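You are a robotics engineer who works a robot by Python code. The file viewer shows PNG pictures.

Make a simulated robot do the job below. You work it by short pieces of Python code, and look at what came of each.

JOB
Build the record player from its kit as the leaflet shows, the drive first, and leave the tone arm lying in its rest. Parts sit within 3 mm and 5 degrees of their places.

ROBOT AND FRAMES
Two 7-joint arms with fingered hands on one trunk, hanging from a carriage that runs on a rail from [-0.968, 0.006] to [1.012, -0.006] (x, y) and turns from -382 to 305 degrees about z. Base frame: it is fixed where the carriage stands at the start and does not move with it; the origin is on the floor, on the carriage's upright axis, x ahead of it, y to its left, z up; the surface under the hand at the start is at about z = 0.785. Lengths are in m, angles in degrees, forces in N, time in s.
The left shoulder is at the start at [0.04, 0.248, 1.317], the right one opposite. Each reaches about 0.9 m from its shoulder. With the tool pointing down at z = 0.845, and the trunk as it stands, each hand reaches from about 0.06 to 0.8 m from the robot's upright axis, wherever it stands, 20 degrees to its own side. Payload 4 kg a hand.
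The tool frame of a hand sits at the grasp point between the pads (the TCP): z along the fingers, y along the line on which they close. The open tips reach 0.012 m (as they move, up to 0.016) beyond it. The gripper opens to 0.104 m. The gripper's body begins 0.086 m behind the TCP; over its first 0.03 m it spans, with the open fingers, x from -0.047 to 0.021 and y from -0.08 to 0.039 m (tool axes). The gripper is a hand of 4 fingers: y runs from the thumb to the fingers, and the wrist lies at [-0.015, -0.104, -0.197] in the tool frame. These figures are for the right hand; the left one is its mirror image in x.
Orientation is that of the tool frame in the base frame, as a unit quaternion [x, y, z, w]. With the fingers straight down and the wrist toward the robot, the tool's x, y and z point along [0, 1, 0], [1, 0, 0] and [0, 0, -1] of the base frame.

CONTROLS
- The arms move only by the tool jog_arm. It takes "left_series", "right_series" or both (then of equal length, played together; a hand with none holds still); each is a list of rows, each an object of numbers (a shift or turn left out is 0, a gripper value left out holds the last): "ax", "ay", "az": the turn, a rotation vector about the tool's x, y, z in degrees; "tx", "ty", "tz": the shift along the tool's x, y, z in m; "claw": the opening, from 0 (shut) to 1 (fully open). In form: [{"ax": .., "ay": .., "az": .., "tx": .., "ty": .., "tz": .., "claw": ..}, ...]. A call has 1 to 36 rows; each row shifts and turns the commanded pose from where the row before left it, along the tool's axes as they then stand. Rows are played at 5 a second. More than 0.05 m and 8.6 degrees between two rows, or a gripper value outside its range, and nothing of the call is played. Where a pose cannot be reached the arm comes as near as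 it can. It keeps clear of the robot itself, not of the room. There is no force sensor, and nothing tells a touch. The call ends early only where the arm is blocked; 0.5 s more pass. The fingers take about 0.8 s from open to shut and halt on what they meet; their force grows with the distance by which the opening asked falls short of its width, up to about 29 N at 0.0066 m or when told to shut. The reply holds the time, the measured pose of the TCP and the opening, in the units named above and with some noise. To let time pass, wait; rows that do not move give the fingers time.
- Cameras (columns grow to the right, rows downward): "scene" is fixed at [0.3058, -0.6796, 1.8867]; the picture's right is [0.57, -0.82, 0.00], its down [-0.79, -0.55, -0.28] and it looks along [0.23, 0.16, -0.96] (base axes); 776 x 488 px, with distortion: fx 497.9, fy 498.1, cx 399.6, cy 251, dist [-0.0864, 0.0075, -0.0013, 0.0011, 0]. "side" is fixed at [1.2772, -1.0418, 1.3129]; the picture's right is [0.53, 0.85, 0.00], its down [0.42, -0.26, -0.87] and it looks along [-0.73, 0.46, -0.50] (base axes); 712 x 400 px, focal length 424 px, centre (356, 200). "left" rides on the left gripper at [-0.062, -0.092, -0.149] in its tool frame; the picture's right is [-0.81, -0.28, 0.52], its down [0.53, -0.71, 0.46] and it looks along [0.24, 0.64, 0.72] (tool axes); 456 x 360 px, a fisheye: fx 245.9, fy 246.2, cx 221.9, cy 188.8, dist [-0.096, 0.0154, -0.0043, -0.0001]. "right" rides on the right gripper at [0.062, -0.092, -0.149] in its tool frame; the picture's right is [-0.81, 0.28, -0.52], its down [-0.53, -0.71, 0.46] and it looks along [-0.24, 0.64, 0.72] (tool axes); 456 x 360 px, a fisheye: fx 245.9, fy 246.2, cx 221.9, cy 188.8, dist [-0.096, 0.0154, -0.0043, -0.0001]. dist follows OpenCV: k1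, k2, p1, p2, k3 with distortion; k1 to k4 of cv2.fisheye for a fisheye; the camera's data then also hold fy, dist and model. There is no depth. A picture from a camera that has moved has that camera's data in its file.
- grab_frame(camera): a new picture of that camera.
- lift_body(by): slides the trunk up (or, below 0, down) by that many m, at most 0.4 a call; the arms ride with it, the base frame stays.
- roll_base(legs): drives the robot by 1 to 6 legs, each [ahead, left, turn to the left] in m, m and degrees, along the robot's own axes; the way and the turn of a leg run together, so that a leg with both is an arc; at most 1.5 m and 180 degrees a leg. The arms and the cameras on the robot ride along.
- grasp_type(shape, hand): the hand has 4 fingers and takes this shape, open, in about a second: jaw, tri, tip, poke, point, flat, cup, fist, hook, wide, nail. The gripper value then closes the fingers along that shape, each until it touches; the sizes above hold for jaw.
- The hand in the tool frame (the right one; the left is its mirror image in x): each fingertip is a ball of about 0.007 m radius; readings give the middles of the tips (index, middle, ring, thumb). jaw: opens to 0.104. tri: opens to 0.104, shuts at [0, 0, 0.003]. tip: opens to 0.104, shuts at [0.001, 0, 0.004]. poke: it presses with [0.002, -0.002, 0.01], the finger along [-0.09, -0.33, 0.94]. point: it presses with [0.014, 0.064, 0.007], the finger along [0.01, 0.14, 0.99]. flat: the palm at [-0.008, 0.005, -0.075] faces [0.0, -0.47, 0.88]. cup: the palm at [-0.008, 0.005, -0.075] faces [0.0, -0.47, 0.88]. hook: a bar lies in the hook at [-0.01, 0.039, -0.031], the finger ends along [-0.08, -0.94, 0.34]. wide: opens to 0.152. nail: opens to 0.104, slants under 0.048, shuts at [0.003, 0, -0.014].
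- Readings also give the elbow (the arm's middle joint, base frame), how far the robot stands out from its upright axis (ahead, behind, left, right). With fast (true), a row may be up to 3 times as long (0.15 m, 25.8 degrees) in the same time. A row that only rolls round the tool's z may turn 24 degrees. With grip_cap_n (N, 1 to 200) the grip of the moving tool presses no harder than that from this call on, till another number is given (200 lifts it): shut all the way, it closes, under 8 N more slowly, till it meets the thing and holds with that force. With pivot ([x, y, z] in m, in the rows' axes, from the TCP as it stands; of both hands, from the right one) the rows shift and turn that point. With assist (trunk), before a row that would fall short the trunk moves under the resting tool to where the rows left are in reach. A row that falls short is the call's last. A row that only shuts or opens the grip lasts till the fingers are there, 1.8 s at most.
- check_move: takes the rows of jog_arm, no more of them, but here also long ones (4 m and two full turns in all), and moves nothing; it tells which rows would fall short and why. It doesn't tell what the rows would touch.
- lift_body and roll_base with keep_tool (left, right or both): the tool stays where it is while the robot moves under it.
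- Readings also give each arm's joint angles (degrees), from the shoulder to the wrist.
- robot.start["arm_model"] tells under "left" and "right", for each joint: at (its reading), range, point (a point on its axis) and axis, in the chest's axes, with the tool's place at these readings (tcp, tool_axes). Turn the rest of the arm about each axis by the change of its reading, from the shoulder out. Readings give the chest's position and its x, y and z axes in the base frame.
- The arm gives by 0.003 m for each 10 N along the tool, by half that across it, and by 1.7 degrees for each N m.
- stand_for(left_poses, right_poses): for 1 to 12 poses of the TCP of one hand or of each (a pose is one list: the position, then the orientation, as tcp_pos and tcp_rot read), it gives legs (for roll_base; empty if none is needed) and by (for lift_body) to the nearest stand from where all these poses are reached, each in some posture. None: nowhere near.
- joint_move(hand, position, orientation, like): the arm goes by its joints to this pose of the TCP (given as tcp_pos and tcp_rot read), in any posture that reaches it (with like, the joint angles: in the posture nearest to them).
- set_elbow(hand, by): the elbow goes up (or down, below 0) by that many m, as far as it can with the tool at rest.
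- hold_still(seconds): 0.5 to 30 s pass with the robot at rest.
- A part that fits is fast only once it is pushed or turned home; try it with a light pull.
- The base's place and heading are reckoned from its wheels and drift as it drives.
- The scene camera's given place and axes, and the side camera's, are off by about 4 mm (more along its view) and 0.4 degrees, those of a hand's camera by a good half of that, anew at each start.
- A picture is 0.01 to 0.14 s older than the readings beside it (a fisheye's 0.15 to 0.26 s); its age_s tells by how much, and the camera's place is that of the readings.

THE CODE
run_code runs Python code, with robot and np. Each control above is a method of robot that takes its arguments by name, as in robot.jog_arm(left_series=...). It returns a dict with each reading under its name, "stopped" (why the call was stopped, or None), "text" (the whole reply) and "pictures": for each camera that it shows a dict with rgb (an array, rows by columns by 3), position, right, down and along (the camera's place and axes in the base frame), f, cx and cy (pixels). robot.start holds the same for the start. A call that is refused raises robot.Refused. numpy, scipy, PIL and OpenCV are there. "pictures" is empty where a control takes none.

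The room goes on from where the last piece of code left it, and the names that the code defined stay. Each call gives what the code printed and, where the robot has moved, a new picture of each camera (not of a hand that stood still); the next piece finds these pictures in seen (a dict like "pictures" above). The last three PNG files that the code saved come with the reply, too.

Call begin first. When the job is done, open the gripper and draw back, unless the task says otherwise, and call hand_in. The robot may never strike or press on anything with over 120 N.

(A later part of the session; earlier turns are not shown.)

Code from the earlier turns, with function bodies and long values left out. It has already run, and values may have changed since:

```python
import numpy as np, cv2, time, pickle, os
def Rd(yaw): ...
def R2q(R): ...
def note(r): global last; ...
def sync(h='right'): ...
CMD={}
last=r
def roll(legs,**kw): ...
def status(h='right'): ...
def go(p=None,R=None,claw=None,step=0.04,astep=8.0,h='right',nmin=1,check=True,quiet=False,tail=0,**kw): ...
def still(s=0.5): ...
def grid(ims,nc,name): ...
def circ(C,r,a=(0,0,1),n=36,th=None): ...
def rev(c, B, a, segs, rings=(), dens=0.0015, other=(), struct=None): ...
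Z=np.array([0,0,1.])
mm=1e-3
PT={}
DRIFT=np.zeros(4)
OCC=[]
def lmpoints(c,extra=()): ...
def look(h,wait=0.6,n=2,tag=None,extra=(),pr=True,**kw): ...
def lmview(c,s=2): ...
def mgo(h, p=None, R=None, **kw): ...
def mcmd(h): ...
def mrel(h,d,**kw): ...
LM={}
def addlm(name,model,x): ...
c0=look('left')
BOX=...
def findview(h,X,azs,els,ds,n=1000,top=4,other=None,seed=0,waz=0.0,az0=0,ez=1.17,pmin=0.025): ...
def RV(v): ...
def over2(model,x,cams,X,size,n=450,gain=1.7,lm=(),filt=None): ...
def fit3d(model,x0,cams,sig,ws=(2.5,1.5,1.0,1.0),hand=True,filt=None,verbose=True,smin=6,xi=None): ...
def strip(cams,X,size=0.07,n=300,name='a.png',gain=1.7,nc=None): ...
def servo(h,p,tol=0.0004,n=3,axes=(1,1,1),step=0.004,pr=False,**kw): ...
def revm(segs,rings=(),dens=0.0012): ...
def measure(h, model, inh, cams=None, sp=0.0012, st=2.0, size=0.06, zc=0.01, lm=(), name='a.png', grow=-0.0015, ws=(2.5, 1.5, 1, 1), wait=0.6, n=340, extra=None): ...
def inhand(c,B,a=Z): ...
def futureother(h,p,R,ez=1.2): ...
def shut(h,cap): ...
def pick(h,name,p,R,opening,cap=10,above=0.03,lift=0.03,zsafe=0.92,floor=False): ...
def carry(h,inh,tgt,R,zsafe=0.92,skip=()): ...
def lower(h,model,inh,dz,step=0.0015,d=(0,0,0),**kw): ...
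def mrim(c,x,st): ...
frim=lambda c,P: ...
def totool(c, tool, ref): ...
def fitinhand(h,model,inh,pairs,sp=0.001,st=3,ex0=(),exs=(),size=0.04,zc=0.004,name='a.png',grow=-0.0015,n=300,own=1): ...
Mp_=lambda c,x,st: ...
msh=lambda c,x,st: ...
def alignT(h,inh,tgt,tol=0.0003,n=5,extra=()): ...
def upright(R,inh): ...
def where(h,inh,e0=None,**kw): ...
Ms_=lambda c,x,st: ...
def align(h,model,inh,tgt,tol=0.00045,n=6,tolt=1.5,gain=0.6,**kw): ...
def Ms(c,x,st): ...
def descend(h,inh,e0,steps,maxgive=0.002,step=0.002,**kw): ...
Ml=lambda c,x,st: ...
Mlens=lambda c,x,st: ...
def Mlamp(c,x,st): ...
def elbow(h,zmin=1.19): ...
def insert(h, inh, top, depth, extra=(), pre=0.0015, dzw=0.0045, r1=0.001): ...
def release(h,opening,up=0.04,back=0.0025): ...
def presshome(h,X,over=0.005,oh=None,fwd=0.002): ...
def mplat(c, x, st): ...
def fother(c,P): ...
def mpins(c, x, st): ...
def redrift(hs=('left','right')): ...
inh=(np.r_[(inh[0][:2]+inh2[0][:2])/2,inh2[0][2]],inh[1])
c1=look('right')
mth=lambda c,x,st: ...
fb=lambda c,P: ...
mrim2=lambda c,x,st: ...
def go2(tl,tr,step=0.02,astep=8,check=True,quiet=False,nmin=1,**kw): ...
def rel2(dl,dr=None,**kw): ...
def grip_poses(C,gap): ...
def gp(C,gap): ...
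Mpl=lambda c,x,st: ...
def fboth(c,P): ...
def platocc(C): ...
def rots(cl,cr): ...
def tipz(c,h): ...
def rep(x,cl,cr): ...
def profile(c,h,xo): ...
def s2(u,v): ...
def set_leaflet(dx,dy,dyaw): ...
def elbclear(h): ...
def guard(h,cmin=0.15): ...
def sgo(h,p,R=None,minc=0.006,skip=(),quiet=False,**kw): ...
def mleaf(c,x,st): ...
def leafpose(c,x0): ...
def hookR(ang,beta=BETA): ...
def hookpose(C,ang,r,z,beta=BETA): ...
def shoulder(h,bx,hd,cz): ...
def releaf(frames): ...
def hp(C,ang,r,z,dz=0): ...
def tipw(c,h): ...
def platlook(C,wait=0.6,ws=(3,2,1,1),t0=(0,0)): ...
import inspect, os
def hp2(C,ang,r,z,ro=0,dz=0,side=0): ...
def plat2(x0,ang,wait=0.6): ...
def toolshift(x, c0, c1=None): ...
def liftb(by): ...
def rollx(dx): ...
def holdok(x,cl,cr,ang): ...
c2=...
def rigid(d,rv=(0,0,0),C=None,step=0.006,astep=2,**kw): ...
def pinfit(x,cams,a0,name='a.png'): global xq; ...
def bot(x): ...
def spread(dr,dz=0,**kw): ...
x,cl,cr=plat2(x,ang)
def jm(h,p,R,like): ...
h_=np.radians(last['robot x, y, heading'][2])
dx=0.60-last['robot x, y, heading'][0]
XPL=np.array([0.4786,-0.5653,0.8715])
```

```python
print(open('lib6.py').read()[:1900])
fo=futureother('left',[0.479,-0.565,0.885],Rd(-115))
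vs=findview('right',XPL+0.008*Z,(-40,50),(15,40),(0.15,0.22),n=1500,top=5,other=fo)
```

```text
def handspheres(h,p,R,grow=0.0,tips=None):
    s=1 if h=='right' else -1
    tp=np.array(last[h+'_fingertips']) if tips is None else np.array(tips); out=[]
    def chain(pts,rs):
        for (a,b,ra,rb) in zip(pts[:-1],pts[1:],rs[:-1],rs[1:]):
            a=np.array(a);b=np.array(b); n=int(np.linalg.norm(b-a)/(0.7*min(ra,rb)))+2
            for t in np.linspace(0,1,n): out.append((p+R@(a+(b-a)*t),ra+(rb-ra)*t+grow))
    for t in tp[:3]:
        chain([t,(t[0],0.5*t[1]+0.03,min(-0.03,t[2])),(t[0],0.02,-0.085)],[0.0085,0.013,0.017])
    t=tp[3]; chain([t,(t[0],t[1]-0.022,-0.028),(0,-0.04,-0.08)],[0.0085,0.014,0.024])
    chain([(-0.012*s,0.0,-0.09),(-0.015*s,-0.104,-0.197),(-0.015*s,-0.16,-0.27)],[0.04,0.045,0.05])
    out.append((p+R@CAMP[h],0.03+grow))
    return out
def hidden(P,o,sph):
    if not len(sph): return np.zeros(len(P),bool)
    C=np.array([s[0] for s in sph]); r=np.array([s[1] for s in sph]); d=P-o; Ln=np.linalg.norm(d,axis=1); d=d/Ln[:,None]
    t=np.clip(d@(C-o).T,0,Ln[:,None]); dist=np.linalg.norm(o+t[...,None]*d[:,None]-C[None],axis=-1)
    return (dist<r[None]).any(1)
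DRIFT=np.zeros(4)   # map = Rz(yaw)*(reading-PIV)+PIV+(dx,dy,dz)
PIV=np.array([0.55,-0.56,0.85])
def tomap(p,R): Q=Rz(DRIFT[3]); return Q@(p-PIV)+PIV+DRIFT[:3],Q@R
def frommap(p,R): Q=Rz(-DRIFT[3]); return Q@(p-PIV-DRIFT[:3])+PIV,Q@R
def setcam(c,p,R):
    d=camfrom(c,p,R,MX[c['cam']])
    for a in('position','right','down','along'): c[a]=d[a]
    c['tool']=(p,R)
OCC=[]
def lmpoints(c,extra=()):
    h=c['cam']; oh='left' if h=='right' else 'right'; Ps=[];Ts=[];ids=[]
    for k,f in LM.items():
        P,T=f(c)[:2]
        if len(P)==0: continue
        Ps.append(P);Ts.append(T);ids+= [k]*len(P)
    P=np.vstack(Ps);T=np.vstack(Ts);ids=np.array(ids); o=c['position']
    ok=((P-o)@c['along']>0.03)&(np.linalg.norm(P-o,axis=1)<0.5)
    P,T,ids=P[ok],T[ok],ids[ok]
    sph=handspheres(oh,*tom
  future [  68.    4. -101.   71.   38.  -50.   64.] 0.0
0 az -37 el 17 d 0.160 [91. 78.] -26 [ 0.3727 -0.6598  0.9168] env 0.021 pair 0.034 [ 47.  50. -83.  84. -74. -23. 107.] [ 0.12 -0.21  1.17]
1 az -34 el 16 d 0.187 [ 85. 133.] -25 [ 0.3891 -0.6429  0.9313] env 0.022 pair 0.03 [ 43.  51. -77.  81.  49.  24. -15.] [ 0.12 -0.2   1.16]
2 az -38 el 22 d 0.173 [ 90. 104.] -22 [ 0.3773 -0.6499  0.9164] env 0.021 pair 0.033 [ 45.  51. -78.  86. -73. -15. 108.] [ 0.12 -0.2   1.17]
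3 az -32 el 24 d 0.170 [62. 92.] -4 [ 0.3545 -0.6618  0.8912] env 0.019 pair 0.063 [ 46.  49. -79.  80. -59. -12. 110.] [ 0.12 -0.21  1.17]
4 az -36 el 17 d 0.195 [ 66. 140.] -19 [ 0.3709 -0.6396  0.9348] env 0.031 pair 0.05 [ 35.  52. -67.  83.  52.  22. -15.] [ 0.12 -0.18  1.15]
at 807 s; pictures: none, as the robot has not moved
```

```python
DRIFT[1]=0.0005
VP=vs[4]
sgo('right',VP[0]+0.03*Z,VP[1]); sgo('right',*VP)
sgo('left',[0.53,-0.565,0.94],Rd(-115))
def Mplat(c,x,st): return rev(c,x[:3],RV([x[3],x[4],0])@Z,[(-0.012,0,0.1003)],dens=0.003,struct=st)
cl=look('left'); cr=look('right',wait=0)
x=fit3d(Mplat,np.r_[XPL,0,0],[cl,cr],[2*mm]*3+[1,1],filt=fboth); print(x)
y=pinfit(x,[cl,cr],45,name=None)
grid(over2(Mplat,x,[cl,cr],x[:3],0.24,n=400,gain=1.2,filt=fboth),4,'a.png')
```

```text
R t 811.0 pos [ 0.3715 -0.6393  0.9639] err [ 0.6  0.8 -0.9] rot [-0.3 -0.1  0.2] w 0.0561 q [40, 55, -72, 87, -118, -22, 159] chz 1.328 elbz 1.1746 clr 0.178 
R t 811.6 pos [ 0.3728 -0.6404  0.9347] err [ 1.9 -0.3 -0.1] rot [-0.3 -0.1  0.2] w 0.0566 q [40, 52, -75, 82, -120, -25, 161] chz 1.3287 elbz 1.165 clr 0.170 
L t 813.6 pos [ 0.5308 -0.5655  0.9384] err [ 0.8 -0.  -1.6] rot [ 0.3 -0.2  0.3] w 0.0567 q [65, 16, -89, 85, 36, -59, 57] chz 1.3285 elbz 1.1949 clr 0.232 
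l399 tool [ 0.5304 -0.5656  0.9387] -cmd [ 0.36 -0.59 -1.3 ] [ 0.17 -0.09  0.36] -avg [ 0.25 -0.01 -0.09] q (335, 0, 0.08)
r400 tool [ 0.3721 -0.6401  0.935 ] -cmd [ 1.18 -0.44  0.23] [-0.15 -0.11  0.14] -avg [ 0.33 -0.25  0.16] q (144, 0, 0.09)
  fit n [61, 55] med 0.13
[ 0.4782 -0.5651  0.8715 -0.5152 -0.2352]
  fit n [81, 107] med 0.26
pins r 0.0660 ang 44.46 h 0.0044 rad 0.0025
at 814 s; pictures: scene, right, left, side, a.png
```

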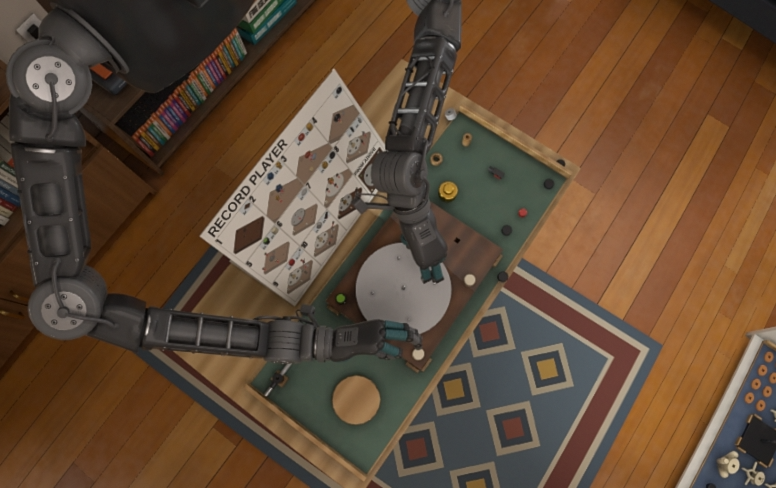

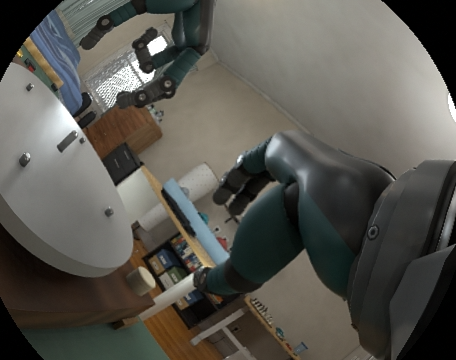

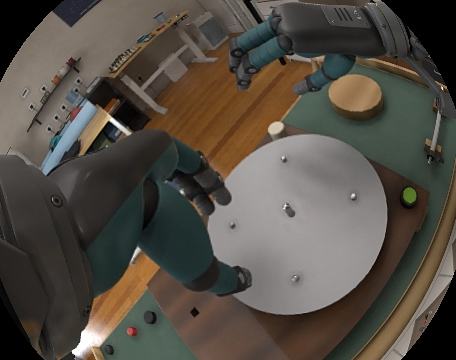

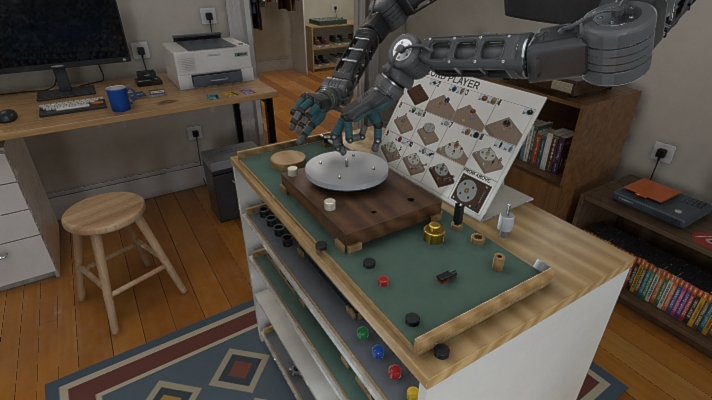

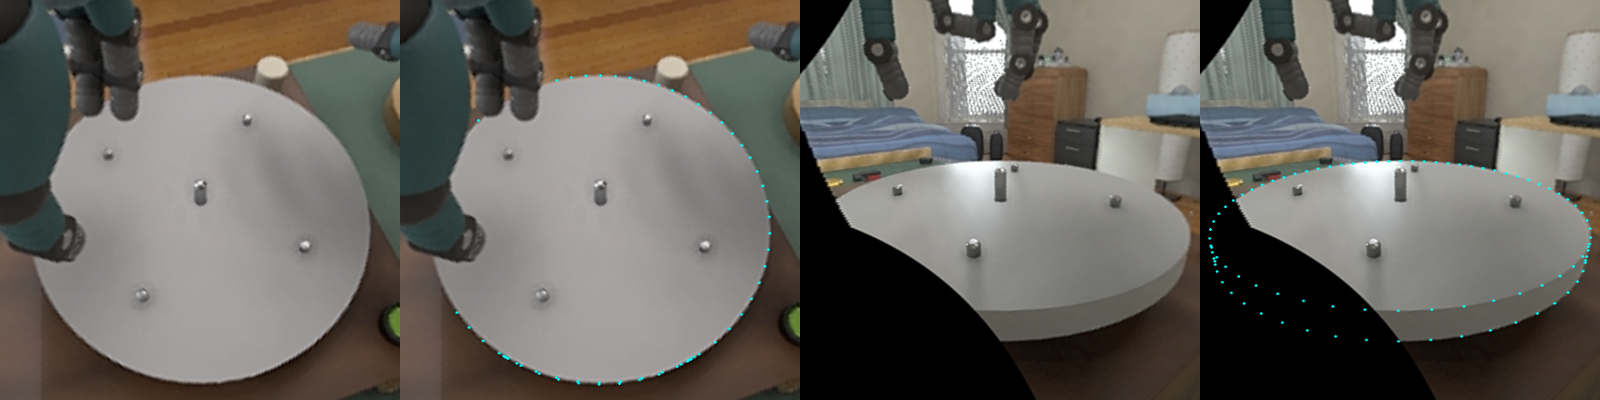

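```python
R=mcmd('left')[1]; X=x[:3]+0.017*R[:,0]
mgo('left',np.r_[X[:2],0.93],quiet=True)
presshome('left',X,over=0.0055,fwd=0)
sgo('left',[0.53,-0.565,0.94],Rd(-115))
cl=look('left'); cr=look('right',wait=0)
x=fit3d(Mplat,np.r_[XPL,0,0],[cl,cr],[2*mm]*3+[1,1],filt=fboth); print(x)
y=pinfit(x,[cl,cr],45,name=None)
```

```text
press: tool-p [ 0.2 -2.6 -0.9] give [ 0.2 -2.6  4.6] [-0.0026, -0.0019, 0.0016]
L t 825.0 pos [ 0.5306 -0.5646  0.9378] err [ 0.6  0.9 -2.2] rot [ 0.   0.  -0.1] w 0.0 q [65, 16, -89, 85, 36, -58, 56] chz 1.3279 elbz 1.1956 clr 0.229 
l403 tool [ 0.531  -0.5655  0.9379] -cmd [ 0.99 -0.52 -2.14] [-0.11 -0.05 -0.04] -avg [ 0.06 -1.12  0.19] q (369, 0, 0.07)
r404 tool [ 0.3719 -0.6397  0.9352] -cmd [ 1.02 -0.12  0.43] [-0.14 -0.17  0.14] -avg [ 0.21 -0.28  0.16] q (141, 0, 0.1)
  fit n [66, 55] med 0.13
[ 0.4783 -0.5652  0.8716 -0.2715 -0.1066]
  fit n [79, 112] med 0.26
pins r 0.0661 ang 44.61 h 0.0047 rad 0.0026
at 826 s; pictures: scene, left, side
```

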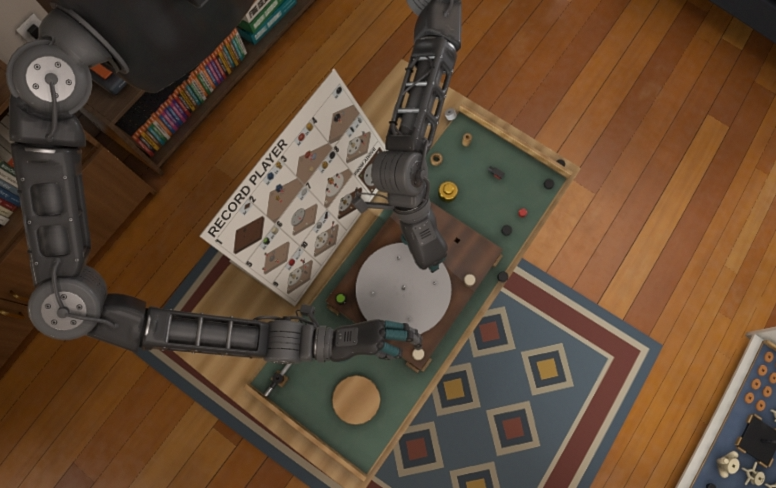

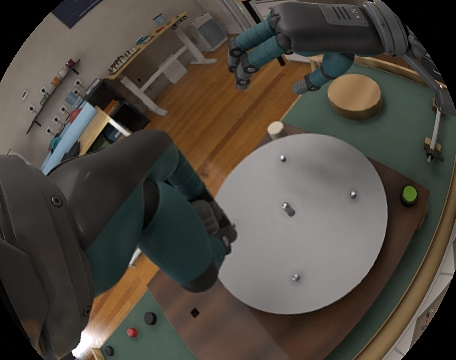

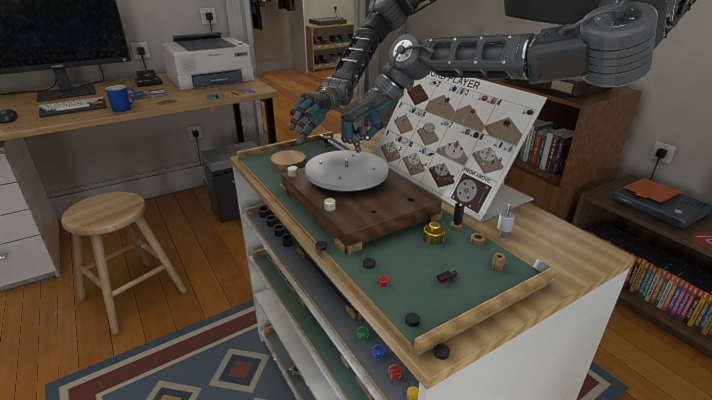

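```python
def Mspin(c,y,st): return rev(c,np.r_[y[:2],x[2]],Z,[(0.0005,0.0150,y[2])],dens=0.0008,struct=st)
def fsp(c,P): return (P[:,2]>x[2]+0.001)&(P[:,2]<x[2]+0.0145)
ys=fit3d(Mspin,[0.4788,-0.5655,0.0033],[cl,cr],[0.001,0.001,0.0005],filt=fsp); print(ys, 'platter',x)
def Mhole(c,y,st): return (*circ(np.r_[y[:2],x[2]],0.0037,n=30),1)
ims=over2(Mspin,ys,[cl,cr],x[:3]+0.006*Z,0.035,n=380,gain=1.3,lm=(lambda c:Mhole(c,x,None),),filt=fsp)
grid(ims,4,'a.png')
```

```text
fit n [36, 36] med 0.1
[ 0.4782 -0.5654  0.0034] platter [ 0.4783 -0.5652  0.8716 -0.2715 -0.1066]
at 826 s; pictures: a.png
```

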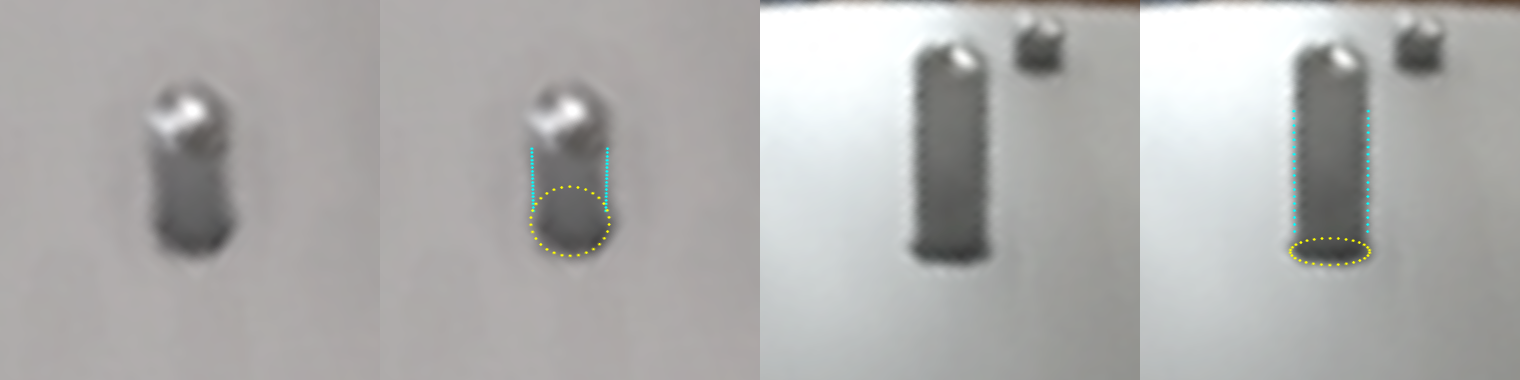

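```python
XPL=np.array([0.4783,-0.5653,0.8716]); SP=np.array([0.4783,-0.5654,0.891])
addlm('platter_in',Mplat,np.r_[XPL,0,0])
OCC[:]=[(XPL+r*np.array([np.cos(t),np.sin(t),0])-0.006*Z,rr) for r,n,rr in((0.093,64,0.0056),(0.085,56,0.0056),(0.076,48,0.0056)) for t in np.arange(n)*2*np.pi/n]
# exact disc occlusion instead of spheres
_lmp=lmpoints
def lmpoints(c,extra=()):
    P,T,ids=_lmp(c,extra); o=np.asarray(c['position']); ok=np.ones(len(P),bool)
    for zz in (0.8716,0.866,0.8596):
        d=P-o; t=(zz-o[2])/d[:,2]; Q=o+t[:,None]*d
        ok&=~((t>0)&(t<0.999)&(np.linalg.norm(Q[:,:2]-XPL[:2],axis=1)<0.1025)&(ids!='platter_in'))
    return P[ok],T[ok],ids[ok]
OCC[:]=[]
note(robot.grasp_type(shape='tri',hand='left'))
W=PT['weight']; R=Rd(-125)
sgo('left',[W[0],W[1],0.93],R,claw=0.058/0.104)
mgo('left',[W[0],W[1],0.865],step=0.02)
c=look('left'); grid([lmview(c)],1,'a.png')
```

```text
L t 829.9 pos [ 0.7389 -0.5123  0.9291] err [ 0.  -1.8 -0.9] rot [-0.1  0.1 -0. ] w 0.0574 q [66, 53, -94, 110, 45, -42, 39] chz 1.327 elbz 1.2367 clr 0.236 
L t 831.2 pos [ 0.7392 -0.5107  0.865 ] err [ 0.3 -0.2  0. ] rot [0.  0.1 0.1] w 0.0574 q [59, 50, -94, 103, 38, -36, 40] chz 1.327 elbz 1.2025 clr 0.203 
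l405 tool [ 0.7395 -0.5098  0.8645] -cmd [ 0.61  0.19 -0.49] [-0.04  0.04  0.08] -avg [ 0.98 -0.54 -0.1 ] q (569, 9, 0.09)
at 832 s; pictures: scene, left, side, a.png
```

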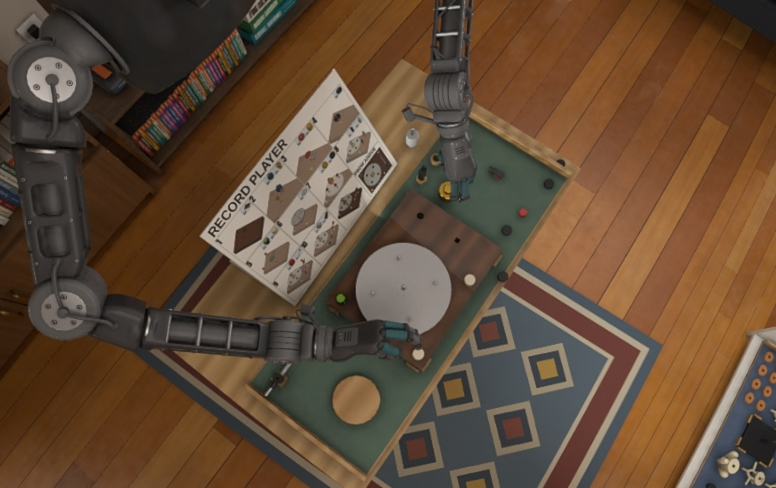

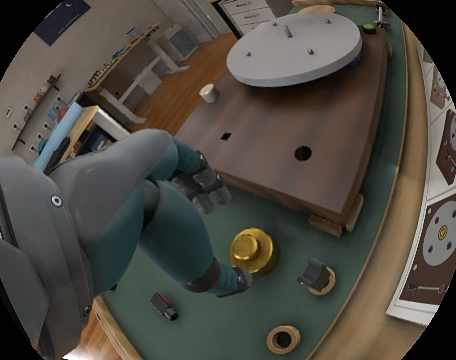

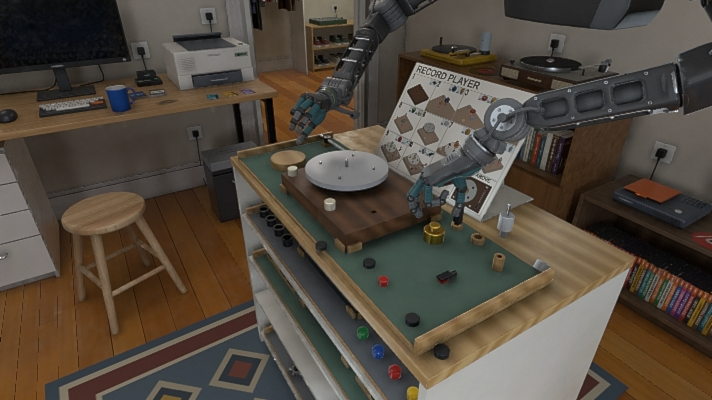

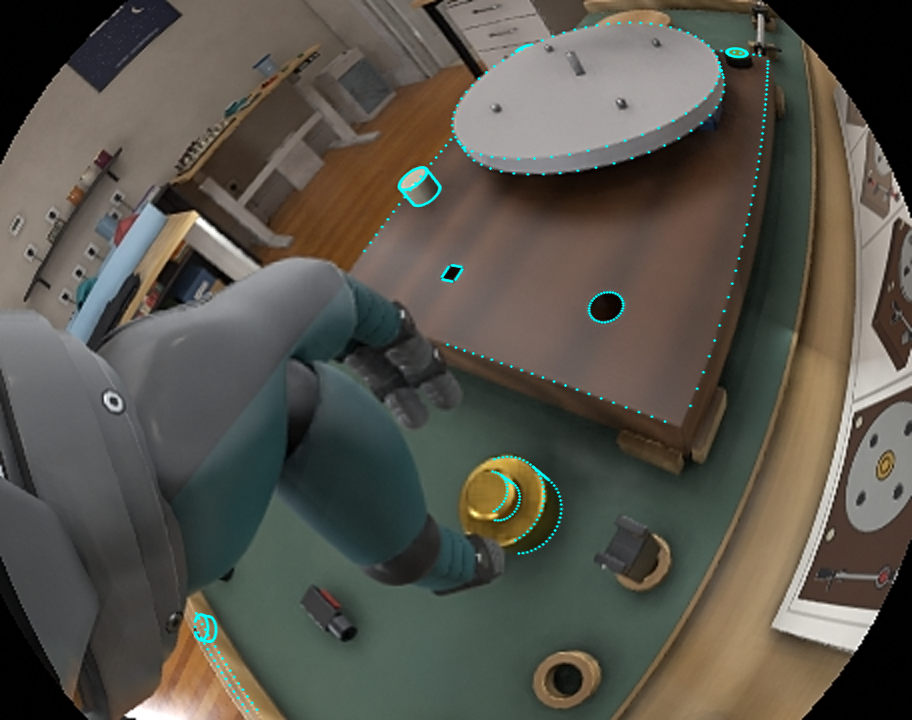

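```python
Mw=revm([(0,0.0225,0.0213),(0.0225,0.036,0.0096)],dens=0.002)
Bw=np.array([W[0],W[1],0.795])
c0,c1,c2=pick('left','weight',[W[0],W[1],0.8155]+0.001*R[:,1],R,0.058,cap=18,above=0.03,lift=0.03,zsafe=0.86)
inh=inhand(c1,Bw); print(np.round(inh[0]*1e3,1))
xw,inh,cams=measure('left',Mw,inh,cams=[c2],size=0.08,zc=0.018)
strip([c0,c1,c2],lambda c:c['tool'][0],0.09,350,'b.png',1.3)
```

```text
Traceback (most recent call last):
  File "code131", line 3, in <module>
    c0,c1,c2=pick('left','weight',[W[0],W[1],0.8155]+0.001*R[:,1],R,0.058,cap=18,above=0.03,lift=0.03,zsafe=0.86)
             ~~~~^^^^^^^^^^^^^^^^^^^^^^^^^^^^^^^^^^^^^^^^^^^^^^^^^^^^^^^^^^^^^^^^^^^^^^^^^^^^^^^^^^^^^^^^^^^^^^^^
  File "code47", line 12, in pick
    sgo(h,np.r_[(p+above*a)[:2],zsafe],R,claw=opening/0.104,quiet=True)
    ~~~^^^^^^^^^^^^^^^^^^^^^^^^^^^^^^^^^^^^^^^^^^^^^^^^^^^^^^^^^^^^^^^^
  File "code89", line 19, in sgo
    if pc[0]<minc or pc[2]<minc: raise RuntimeError('path not clear %s'%(pc,))
                                 ^^^^^^^^^^^^^^^^^^^^^^^^^^^^^^^^^^^^^^^^^^^^^
RuntimeError: path not clear (np.float64(-0.01), 'parts', np.float64(0.303))
at 832 s; pictures: none, as the robot has not moved
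```

```python
def grab(h,name,p,R,cap=10,above=0.02,lift=0.03,floor=False,a=None,lstep=0.006):
    # from a hover over the part: straight in, shut, lift
    p=np.array(p,float); a=-R[:,2] if a is None else np.asarray(a)
    mgo(h,p+above*a,R,step=0.015,quiet=True)
    c=look(h,pr=False); e=c['tool'][0]-c['cmd'][0]
    mgo(h,p-e+0.003*a,step=0.008,quiet=True); c0=servo(h,p+0.003*a,tol=0.0006,n=2)
    mrel(h,p-c0['tool'][0]-(0.0007*a if floor else 0),step=0.002,quiet=True,check=False); c0=look(h)
    LM.pop(name,None); shut(h,cap); c1=look(h,pr=False,wait=0)
    if lift: mrel(h,[0,0,lift],step=lstep)
    c2=look(h,pr=False); print('w',last[h+'_width'],last[h+'_fingertips'])
    return c0,c1,c2
c0,c1,c2=grab('left','weight',np.array([W[0],W[1],0.8155])+0.001*R[:,1],R,cap=18,above=0.03,lift=0.03)
inh=inhand(c1,Bw); print(np.round(inh[0]*1e3,1))
xw,inh,cams=measure('left',Mw,inh,cams=[c2],size=0.08,zc=0.018)
strip([c0,c1,c2],lambda c:c['tool'][0],0.09,350,'b.png',1.3)
```

```text
l408 servo err [ 0.01 -0.11 -0.61] (373, 3, 0.09)
l409 tool [ 0.7392 -0.5104  0.8154] -cmd [ 1.59  0.54 -1.14] [-0.02  0.13  0.11] -avg [0.12 0.04 0.45] q (361, 2, 0.09)
shut 0.0331 [[-0.009, 0.0229, 0.0044], [0.0085, 0.0221, 0.0045], [0.025, -0.0046, -0.065], [0.0, -0.0254, 0.003]]
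L t 841.0 pos [ 0.7388 -0.5119  0.844 ] err [ 1.2 -0.5 -2.5] rot [-0.1  0.1  0.1] w 0.0319 q [57, 48, -95, 100, 36, -34, 41] chz 1.3277 elbz 1.1966 clr 0.193 
w 0.0319 [[-0.009, 0.0229, 0.0044], [0.0085, 0.0221, 0.0045], [0.0251, -0.0044, -0.0665], [0.0, -0.0254, 0.003]]
[ 0.1 -0.6 20.3]
  fit n [77] med 0.19
l411 part [ 0.7388 -0.5093  0.8255] tilt [0.3 0.4] in hand [-0.6 -1.2 19.6] tool-cmd [ 1.   0.3 -1.4] [(416, 6, 0.07)]
at 842 s; pictures: scene, left, side, a.png, b.png
```

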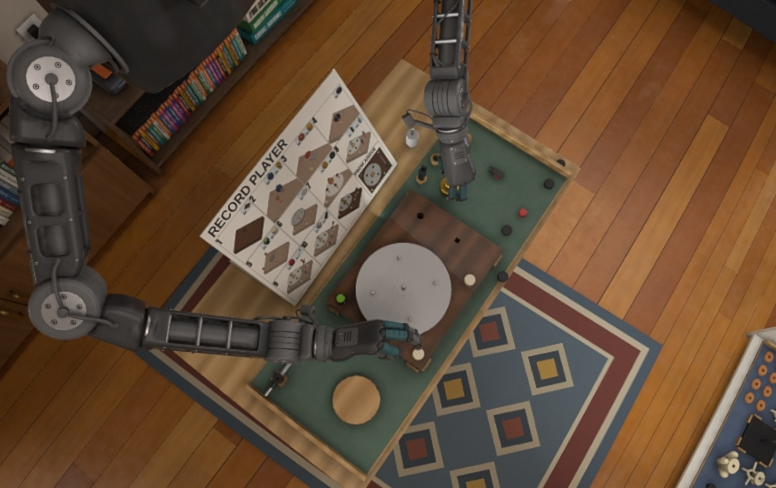

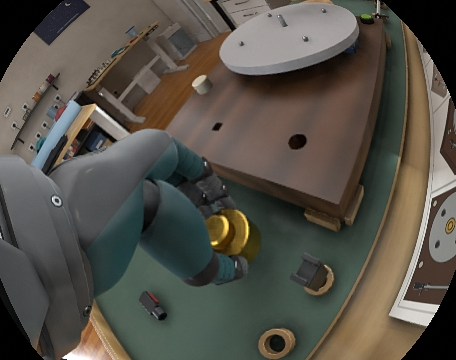

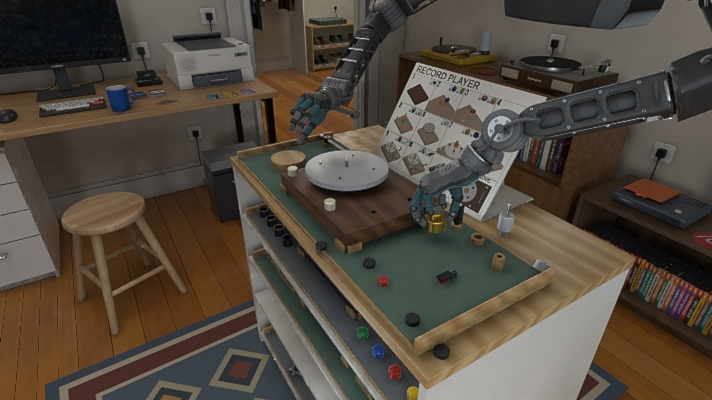

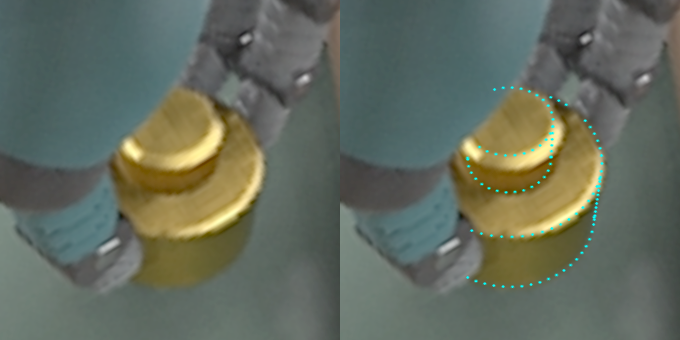

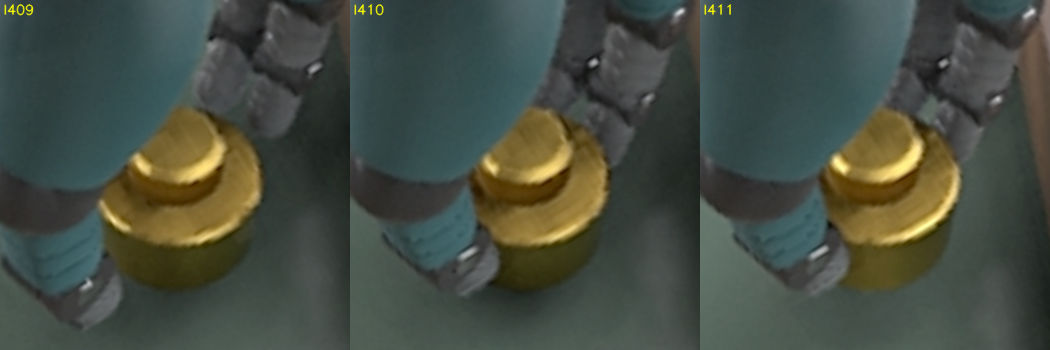

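```python
mgo('left',np.r_[mcmd('left')[0][:2],0.935],step=0.012,quiet=True)
R=Rd(-115)
carry('left',inh,SP+0.006*Z,R,zsafe=0.935)
ex=[(SP+0.02*Z,0.03)]
xw,inh2,cams=measure('left',Mw,inh,size=0.08,zc=0.008,extra=ex,lm=(lambda c:Mspin(c,ys,None),))
```

```text
L t 848.9 pos [ 0.4789 -0.5638  0.9148] err [ 0.5  3.5 -1.8] rot [ 0.1 -0.  -0.1] w 0.0315 q [64, 7, -90, 75, 35, -57, 58] chz 1.3279 elbz 1.1862 clr 0.207 
  fit n [65, 110] med 0.25
l412 part [ 0.4799 -0.5634  0.8942] tilt [2.3 1.2] in hand [-0.1 -1.2 21.4] tool-cmd [ 1.1  2.2 -1. ] [(435, 0, 0.08), (188, 0, 0.09)]
at 850 s; pictures: scene, left, side, a.png
```

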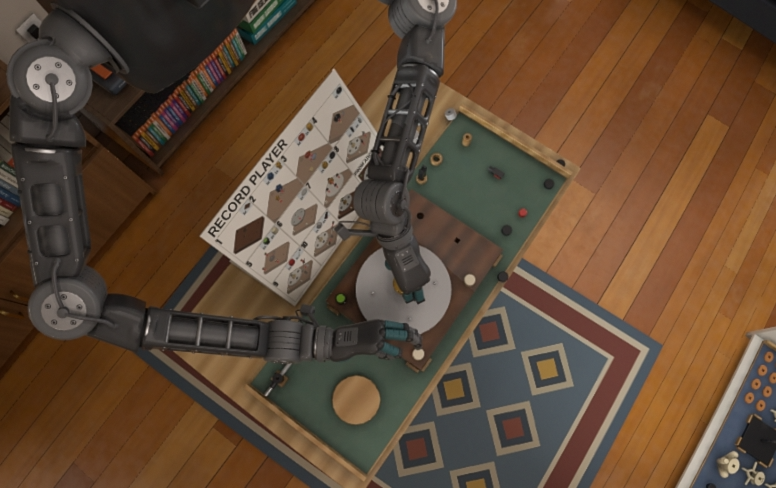

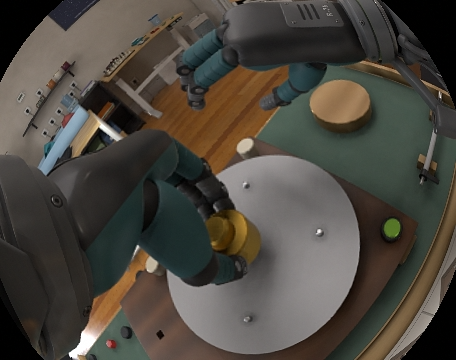

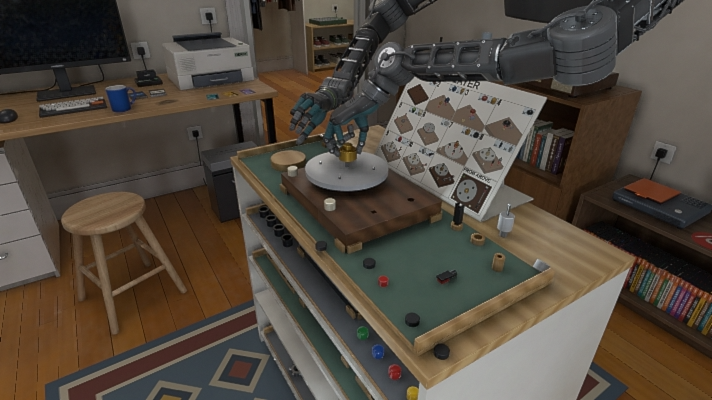

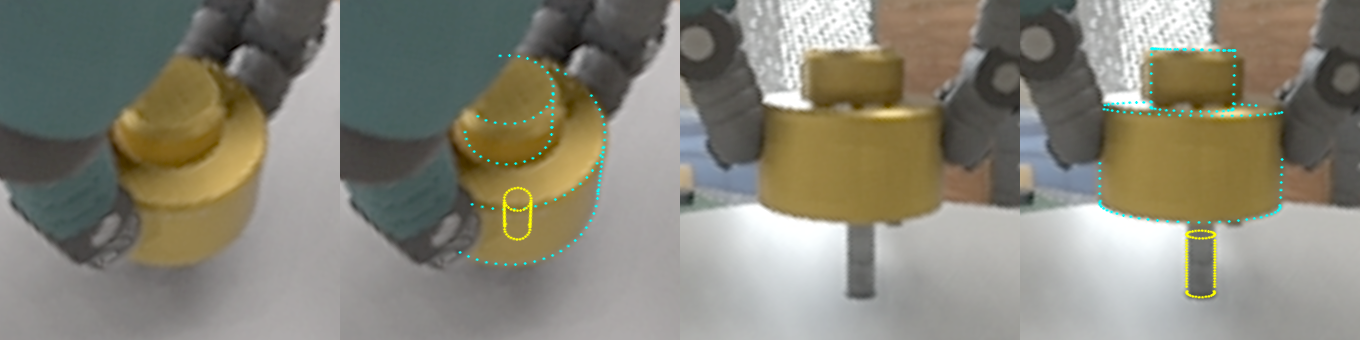

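```python
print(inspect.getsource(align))
Mw=revm([(0,0.0235,0.0213),(0.025,0.036,0.0114)],dens=0.0015)
xw,inh,cams=measure('left',Mw,inh2,cams=cams,size=0.07,zc=0.012)
out=align('left',Mw,inh,SP+0.003*Z,size=0.07,zc=0.008,extra=ex,lm=(lambda c:Mspin(c,ys,None),),tolt=1.0,n=4)
```

```text
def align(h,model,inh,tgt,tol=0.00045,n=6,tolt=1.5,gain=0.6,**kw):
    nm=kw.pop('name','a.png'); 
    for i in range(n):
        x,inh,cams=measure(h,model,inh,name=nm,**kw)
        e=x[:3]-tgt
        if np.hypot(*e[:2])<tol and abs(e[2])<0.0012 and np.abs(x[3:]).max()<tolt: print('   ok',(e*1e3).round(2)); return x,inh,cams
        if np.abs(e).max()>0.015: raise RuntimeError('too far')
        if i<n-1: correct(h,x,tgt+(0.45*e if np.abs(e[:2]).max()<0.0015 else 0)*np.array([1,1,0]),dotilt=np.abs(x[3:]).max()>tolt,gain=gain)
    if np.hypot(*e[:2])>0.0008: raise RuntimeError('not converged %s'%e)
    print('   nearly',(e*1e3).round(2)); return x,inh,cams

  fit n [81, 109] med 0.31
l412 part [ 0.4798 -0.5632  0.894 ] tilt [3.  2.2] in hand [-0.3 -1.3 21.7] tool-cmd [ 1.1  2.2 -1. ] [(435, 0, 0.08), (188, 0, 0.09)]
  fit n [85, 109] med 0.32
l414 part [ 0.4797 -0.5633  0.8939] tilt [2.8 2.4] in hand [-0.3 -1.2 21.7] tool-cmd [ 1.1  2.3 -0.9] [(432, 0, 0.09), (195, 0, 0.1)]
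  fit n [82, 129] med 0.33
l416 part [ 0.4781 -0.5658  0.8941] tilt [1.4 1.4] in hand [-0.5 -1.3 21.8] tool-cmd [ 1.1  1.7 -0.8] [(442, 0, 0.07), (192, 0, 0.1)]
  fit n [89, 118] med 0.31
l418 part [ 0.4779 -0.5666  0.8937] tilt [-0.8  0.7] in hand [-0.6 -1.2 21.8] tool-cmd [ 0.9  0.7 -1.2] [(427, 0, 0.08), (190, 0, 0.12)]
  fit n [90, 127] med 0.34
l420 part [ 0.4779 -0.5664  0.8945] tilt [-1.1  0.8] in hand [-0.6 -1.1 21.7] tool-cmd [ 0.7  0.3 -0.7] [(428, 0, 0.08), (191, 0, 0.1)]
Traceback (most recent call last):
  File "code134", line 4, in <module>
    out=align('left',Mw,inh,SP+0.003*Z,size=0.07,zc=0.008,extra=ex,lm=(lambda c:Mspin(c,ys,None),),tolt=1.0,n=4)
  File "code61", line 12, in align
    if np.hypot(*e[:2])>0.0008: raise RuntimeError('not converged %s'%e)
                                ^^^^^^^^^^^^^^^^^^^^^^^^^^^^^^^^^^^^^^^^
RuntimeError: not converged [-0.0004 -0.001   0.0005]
at 854 s; pictures: scene, left, side, a.png
```

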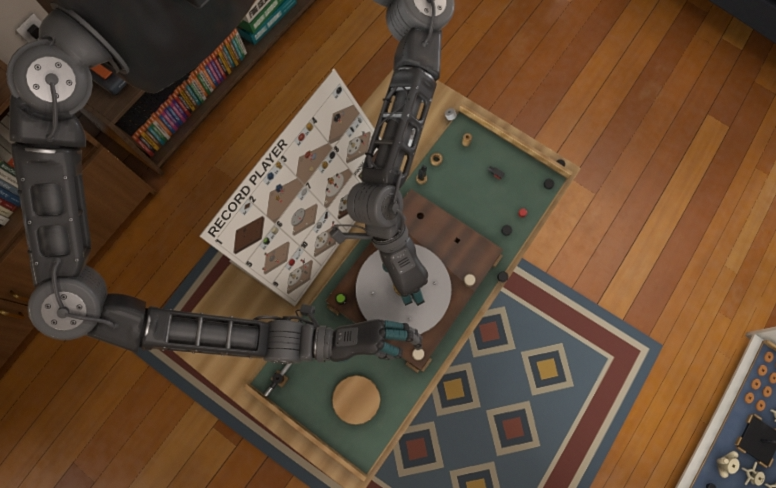

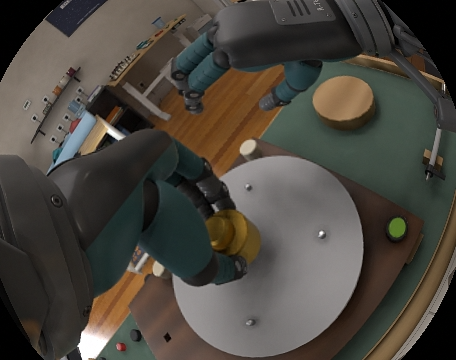

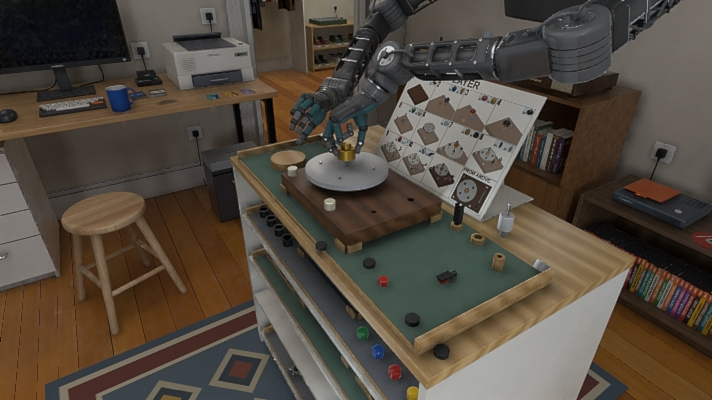

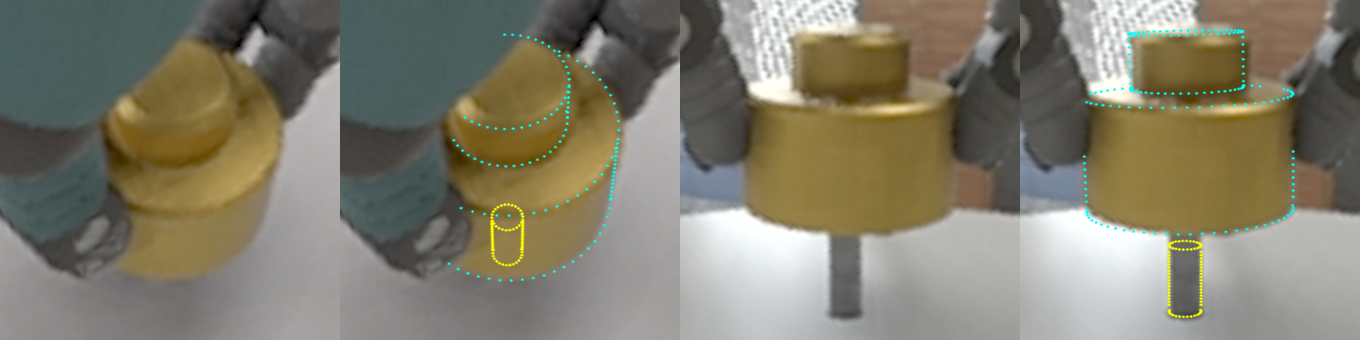

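```python
xw,inh,cams=measure('left',Mw,(np.array([-0.0006,-0.0011,0.0217]),mcmd('left')[1].T@Z),size=0.07,zc=0.008,extra=ex,name=None)
e0,ok,c,c2=insert('left',inh,SP,0.02,extra=ex,pre=0.0012,dzw=0.006); print(ok)
xw,inh2,cams=measure('left',Mw,inh,size=0.07,zc=0.008,extra=ex,lm=(lambda c:Mspin(c,ys,None),))
```

```text
fit n [90, 125] med 0.31
l422 part [ 0.4778 -0.5663  0.8945] tilt [-1.1  0.7] in hand [-0.6 -1.1 21.7] tool-cmd [ 0.6  0.4 -0.7] [(427, 0, 0.08), (196, 0, 0.09)]
l428 align err [-0.12  0.16 -0.71] tilt [-1.1  0.8] (428, 0, 0.07)
l429 part(if not slipped) [ 0.4792 -0.5661  0.8855] give [ 1.  -0.8 -0. ]
True
  fit n [74, 117] med 0.35
l430 part [ 0.4791 -0.5663  0.8861] tilt [-1.7  0.2] in hand [-0.6 -0.8 21.2] tool-cmd [ 1.5 -0.6 -1.5] [(413, 0, 0.09), (173, 0, 0.1)]
at 865 s; pictures: scene, left, side, a.png
```

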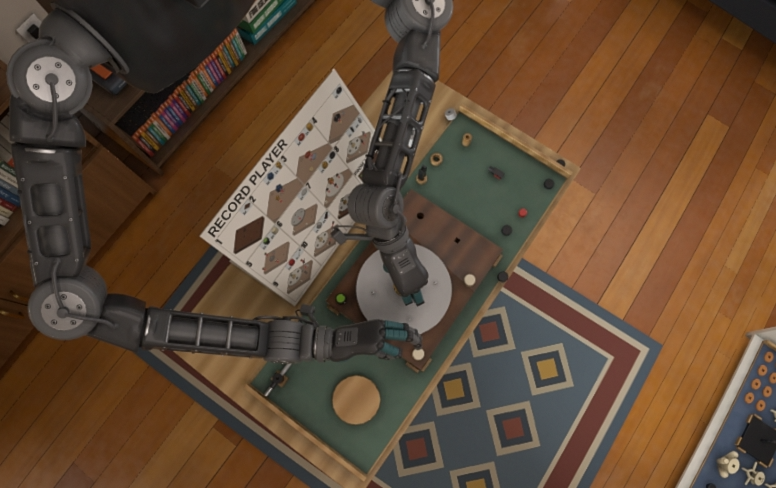

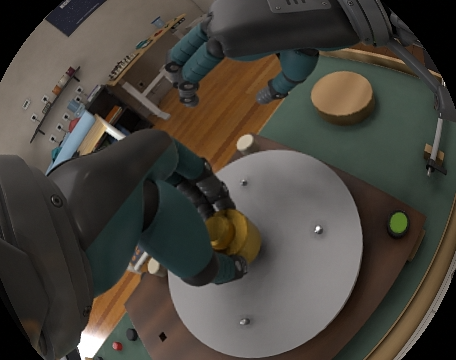

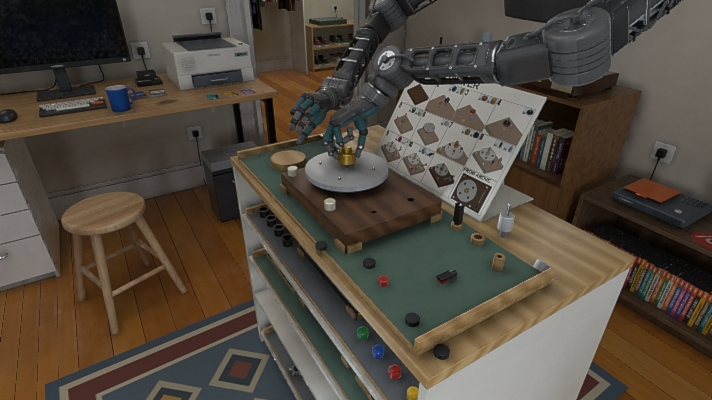

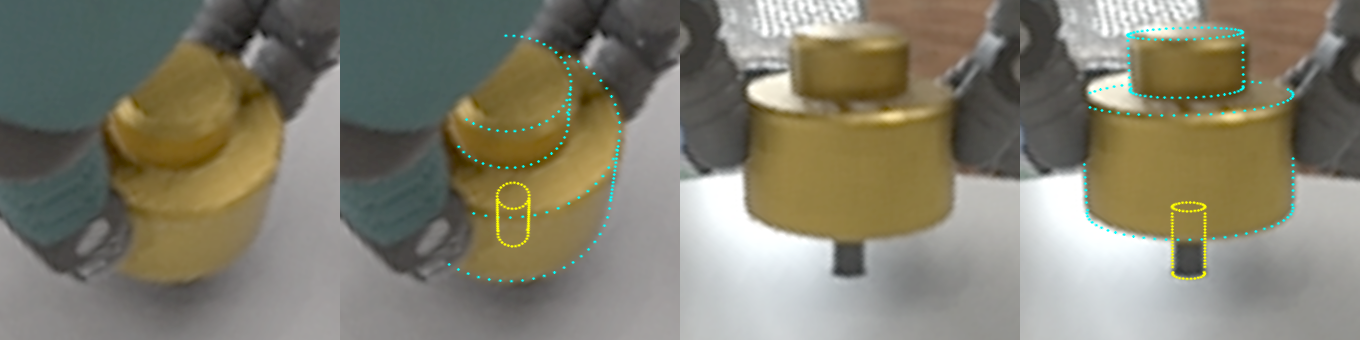

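```python
c,g=descend('left',inh2,e0,[0.005,0.005,0.004,0.003],maxgive=0.002,extra=ex)
xw,inh3,cams=measure('left',Mw,inh2,size=0.07,zc=0.008,extra=ex)
```

```text
l432 part(if not slipped) [ 0.4788 -0.5658  0.8805] give [ 0.7 -0.2 -0.6]
l433 part(if not slipped) [ 0.4791 -0.566   0.8761] give [ 1.  -0.5  0.1]
l434 part(if not slipped) [ 0.4789 -0.5661  0.8725] give [ 0.8 -0.6  0.5]
l435 part(if not slipped) [ 0.4784 -0.5659  0.871 ] give [ 0.3 -0.4  2. ]
  fit n [90, 121] med 0.29
l436 part [ 0.4779 -0.5655  0.8717] tilt [-2.   0.5] in hand [-1.2 -1.  20.5] tool-cmd [ 0.7 -0.2  0.4] [(405, 0, 0.09), (177, 0, 0.11)]
at 872 s; pictures: scene, left, side, a.png
```

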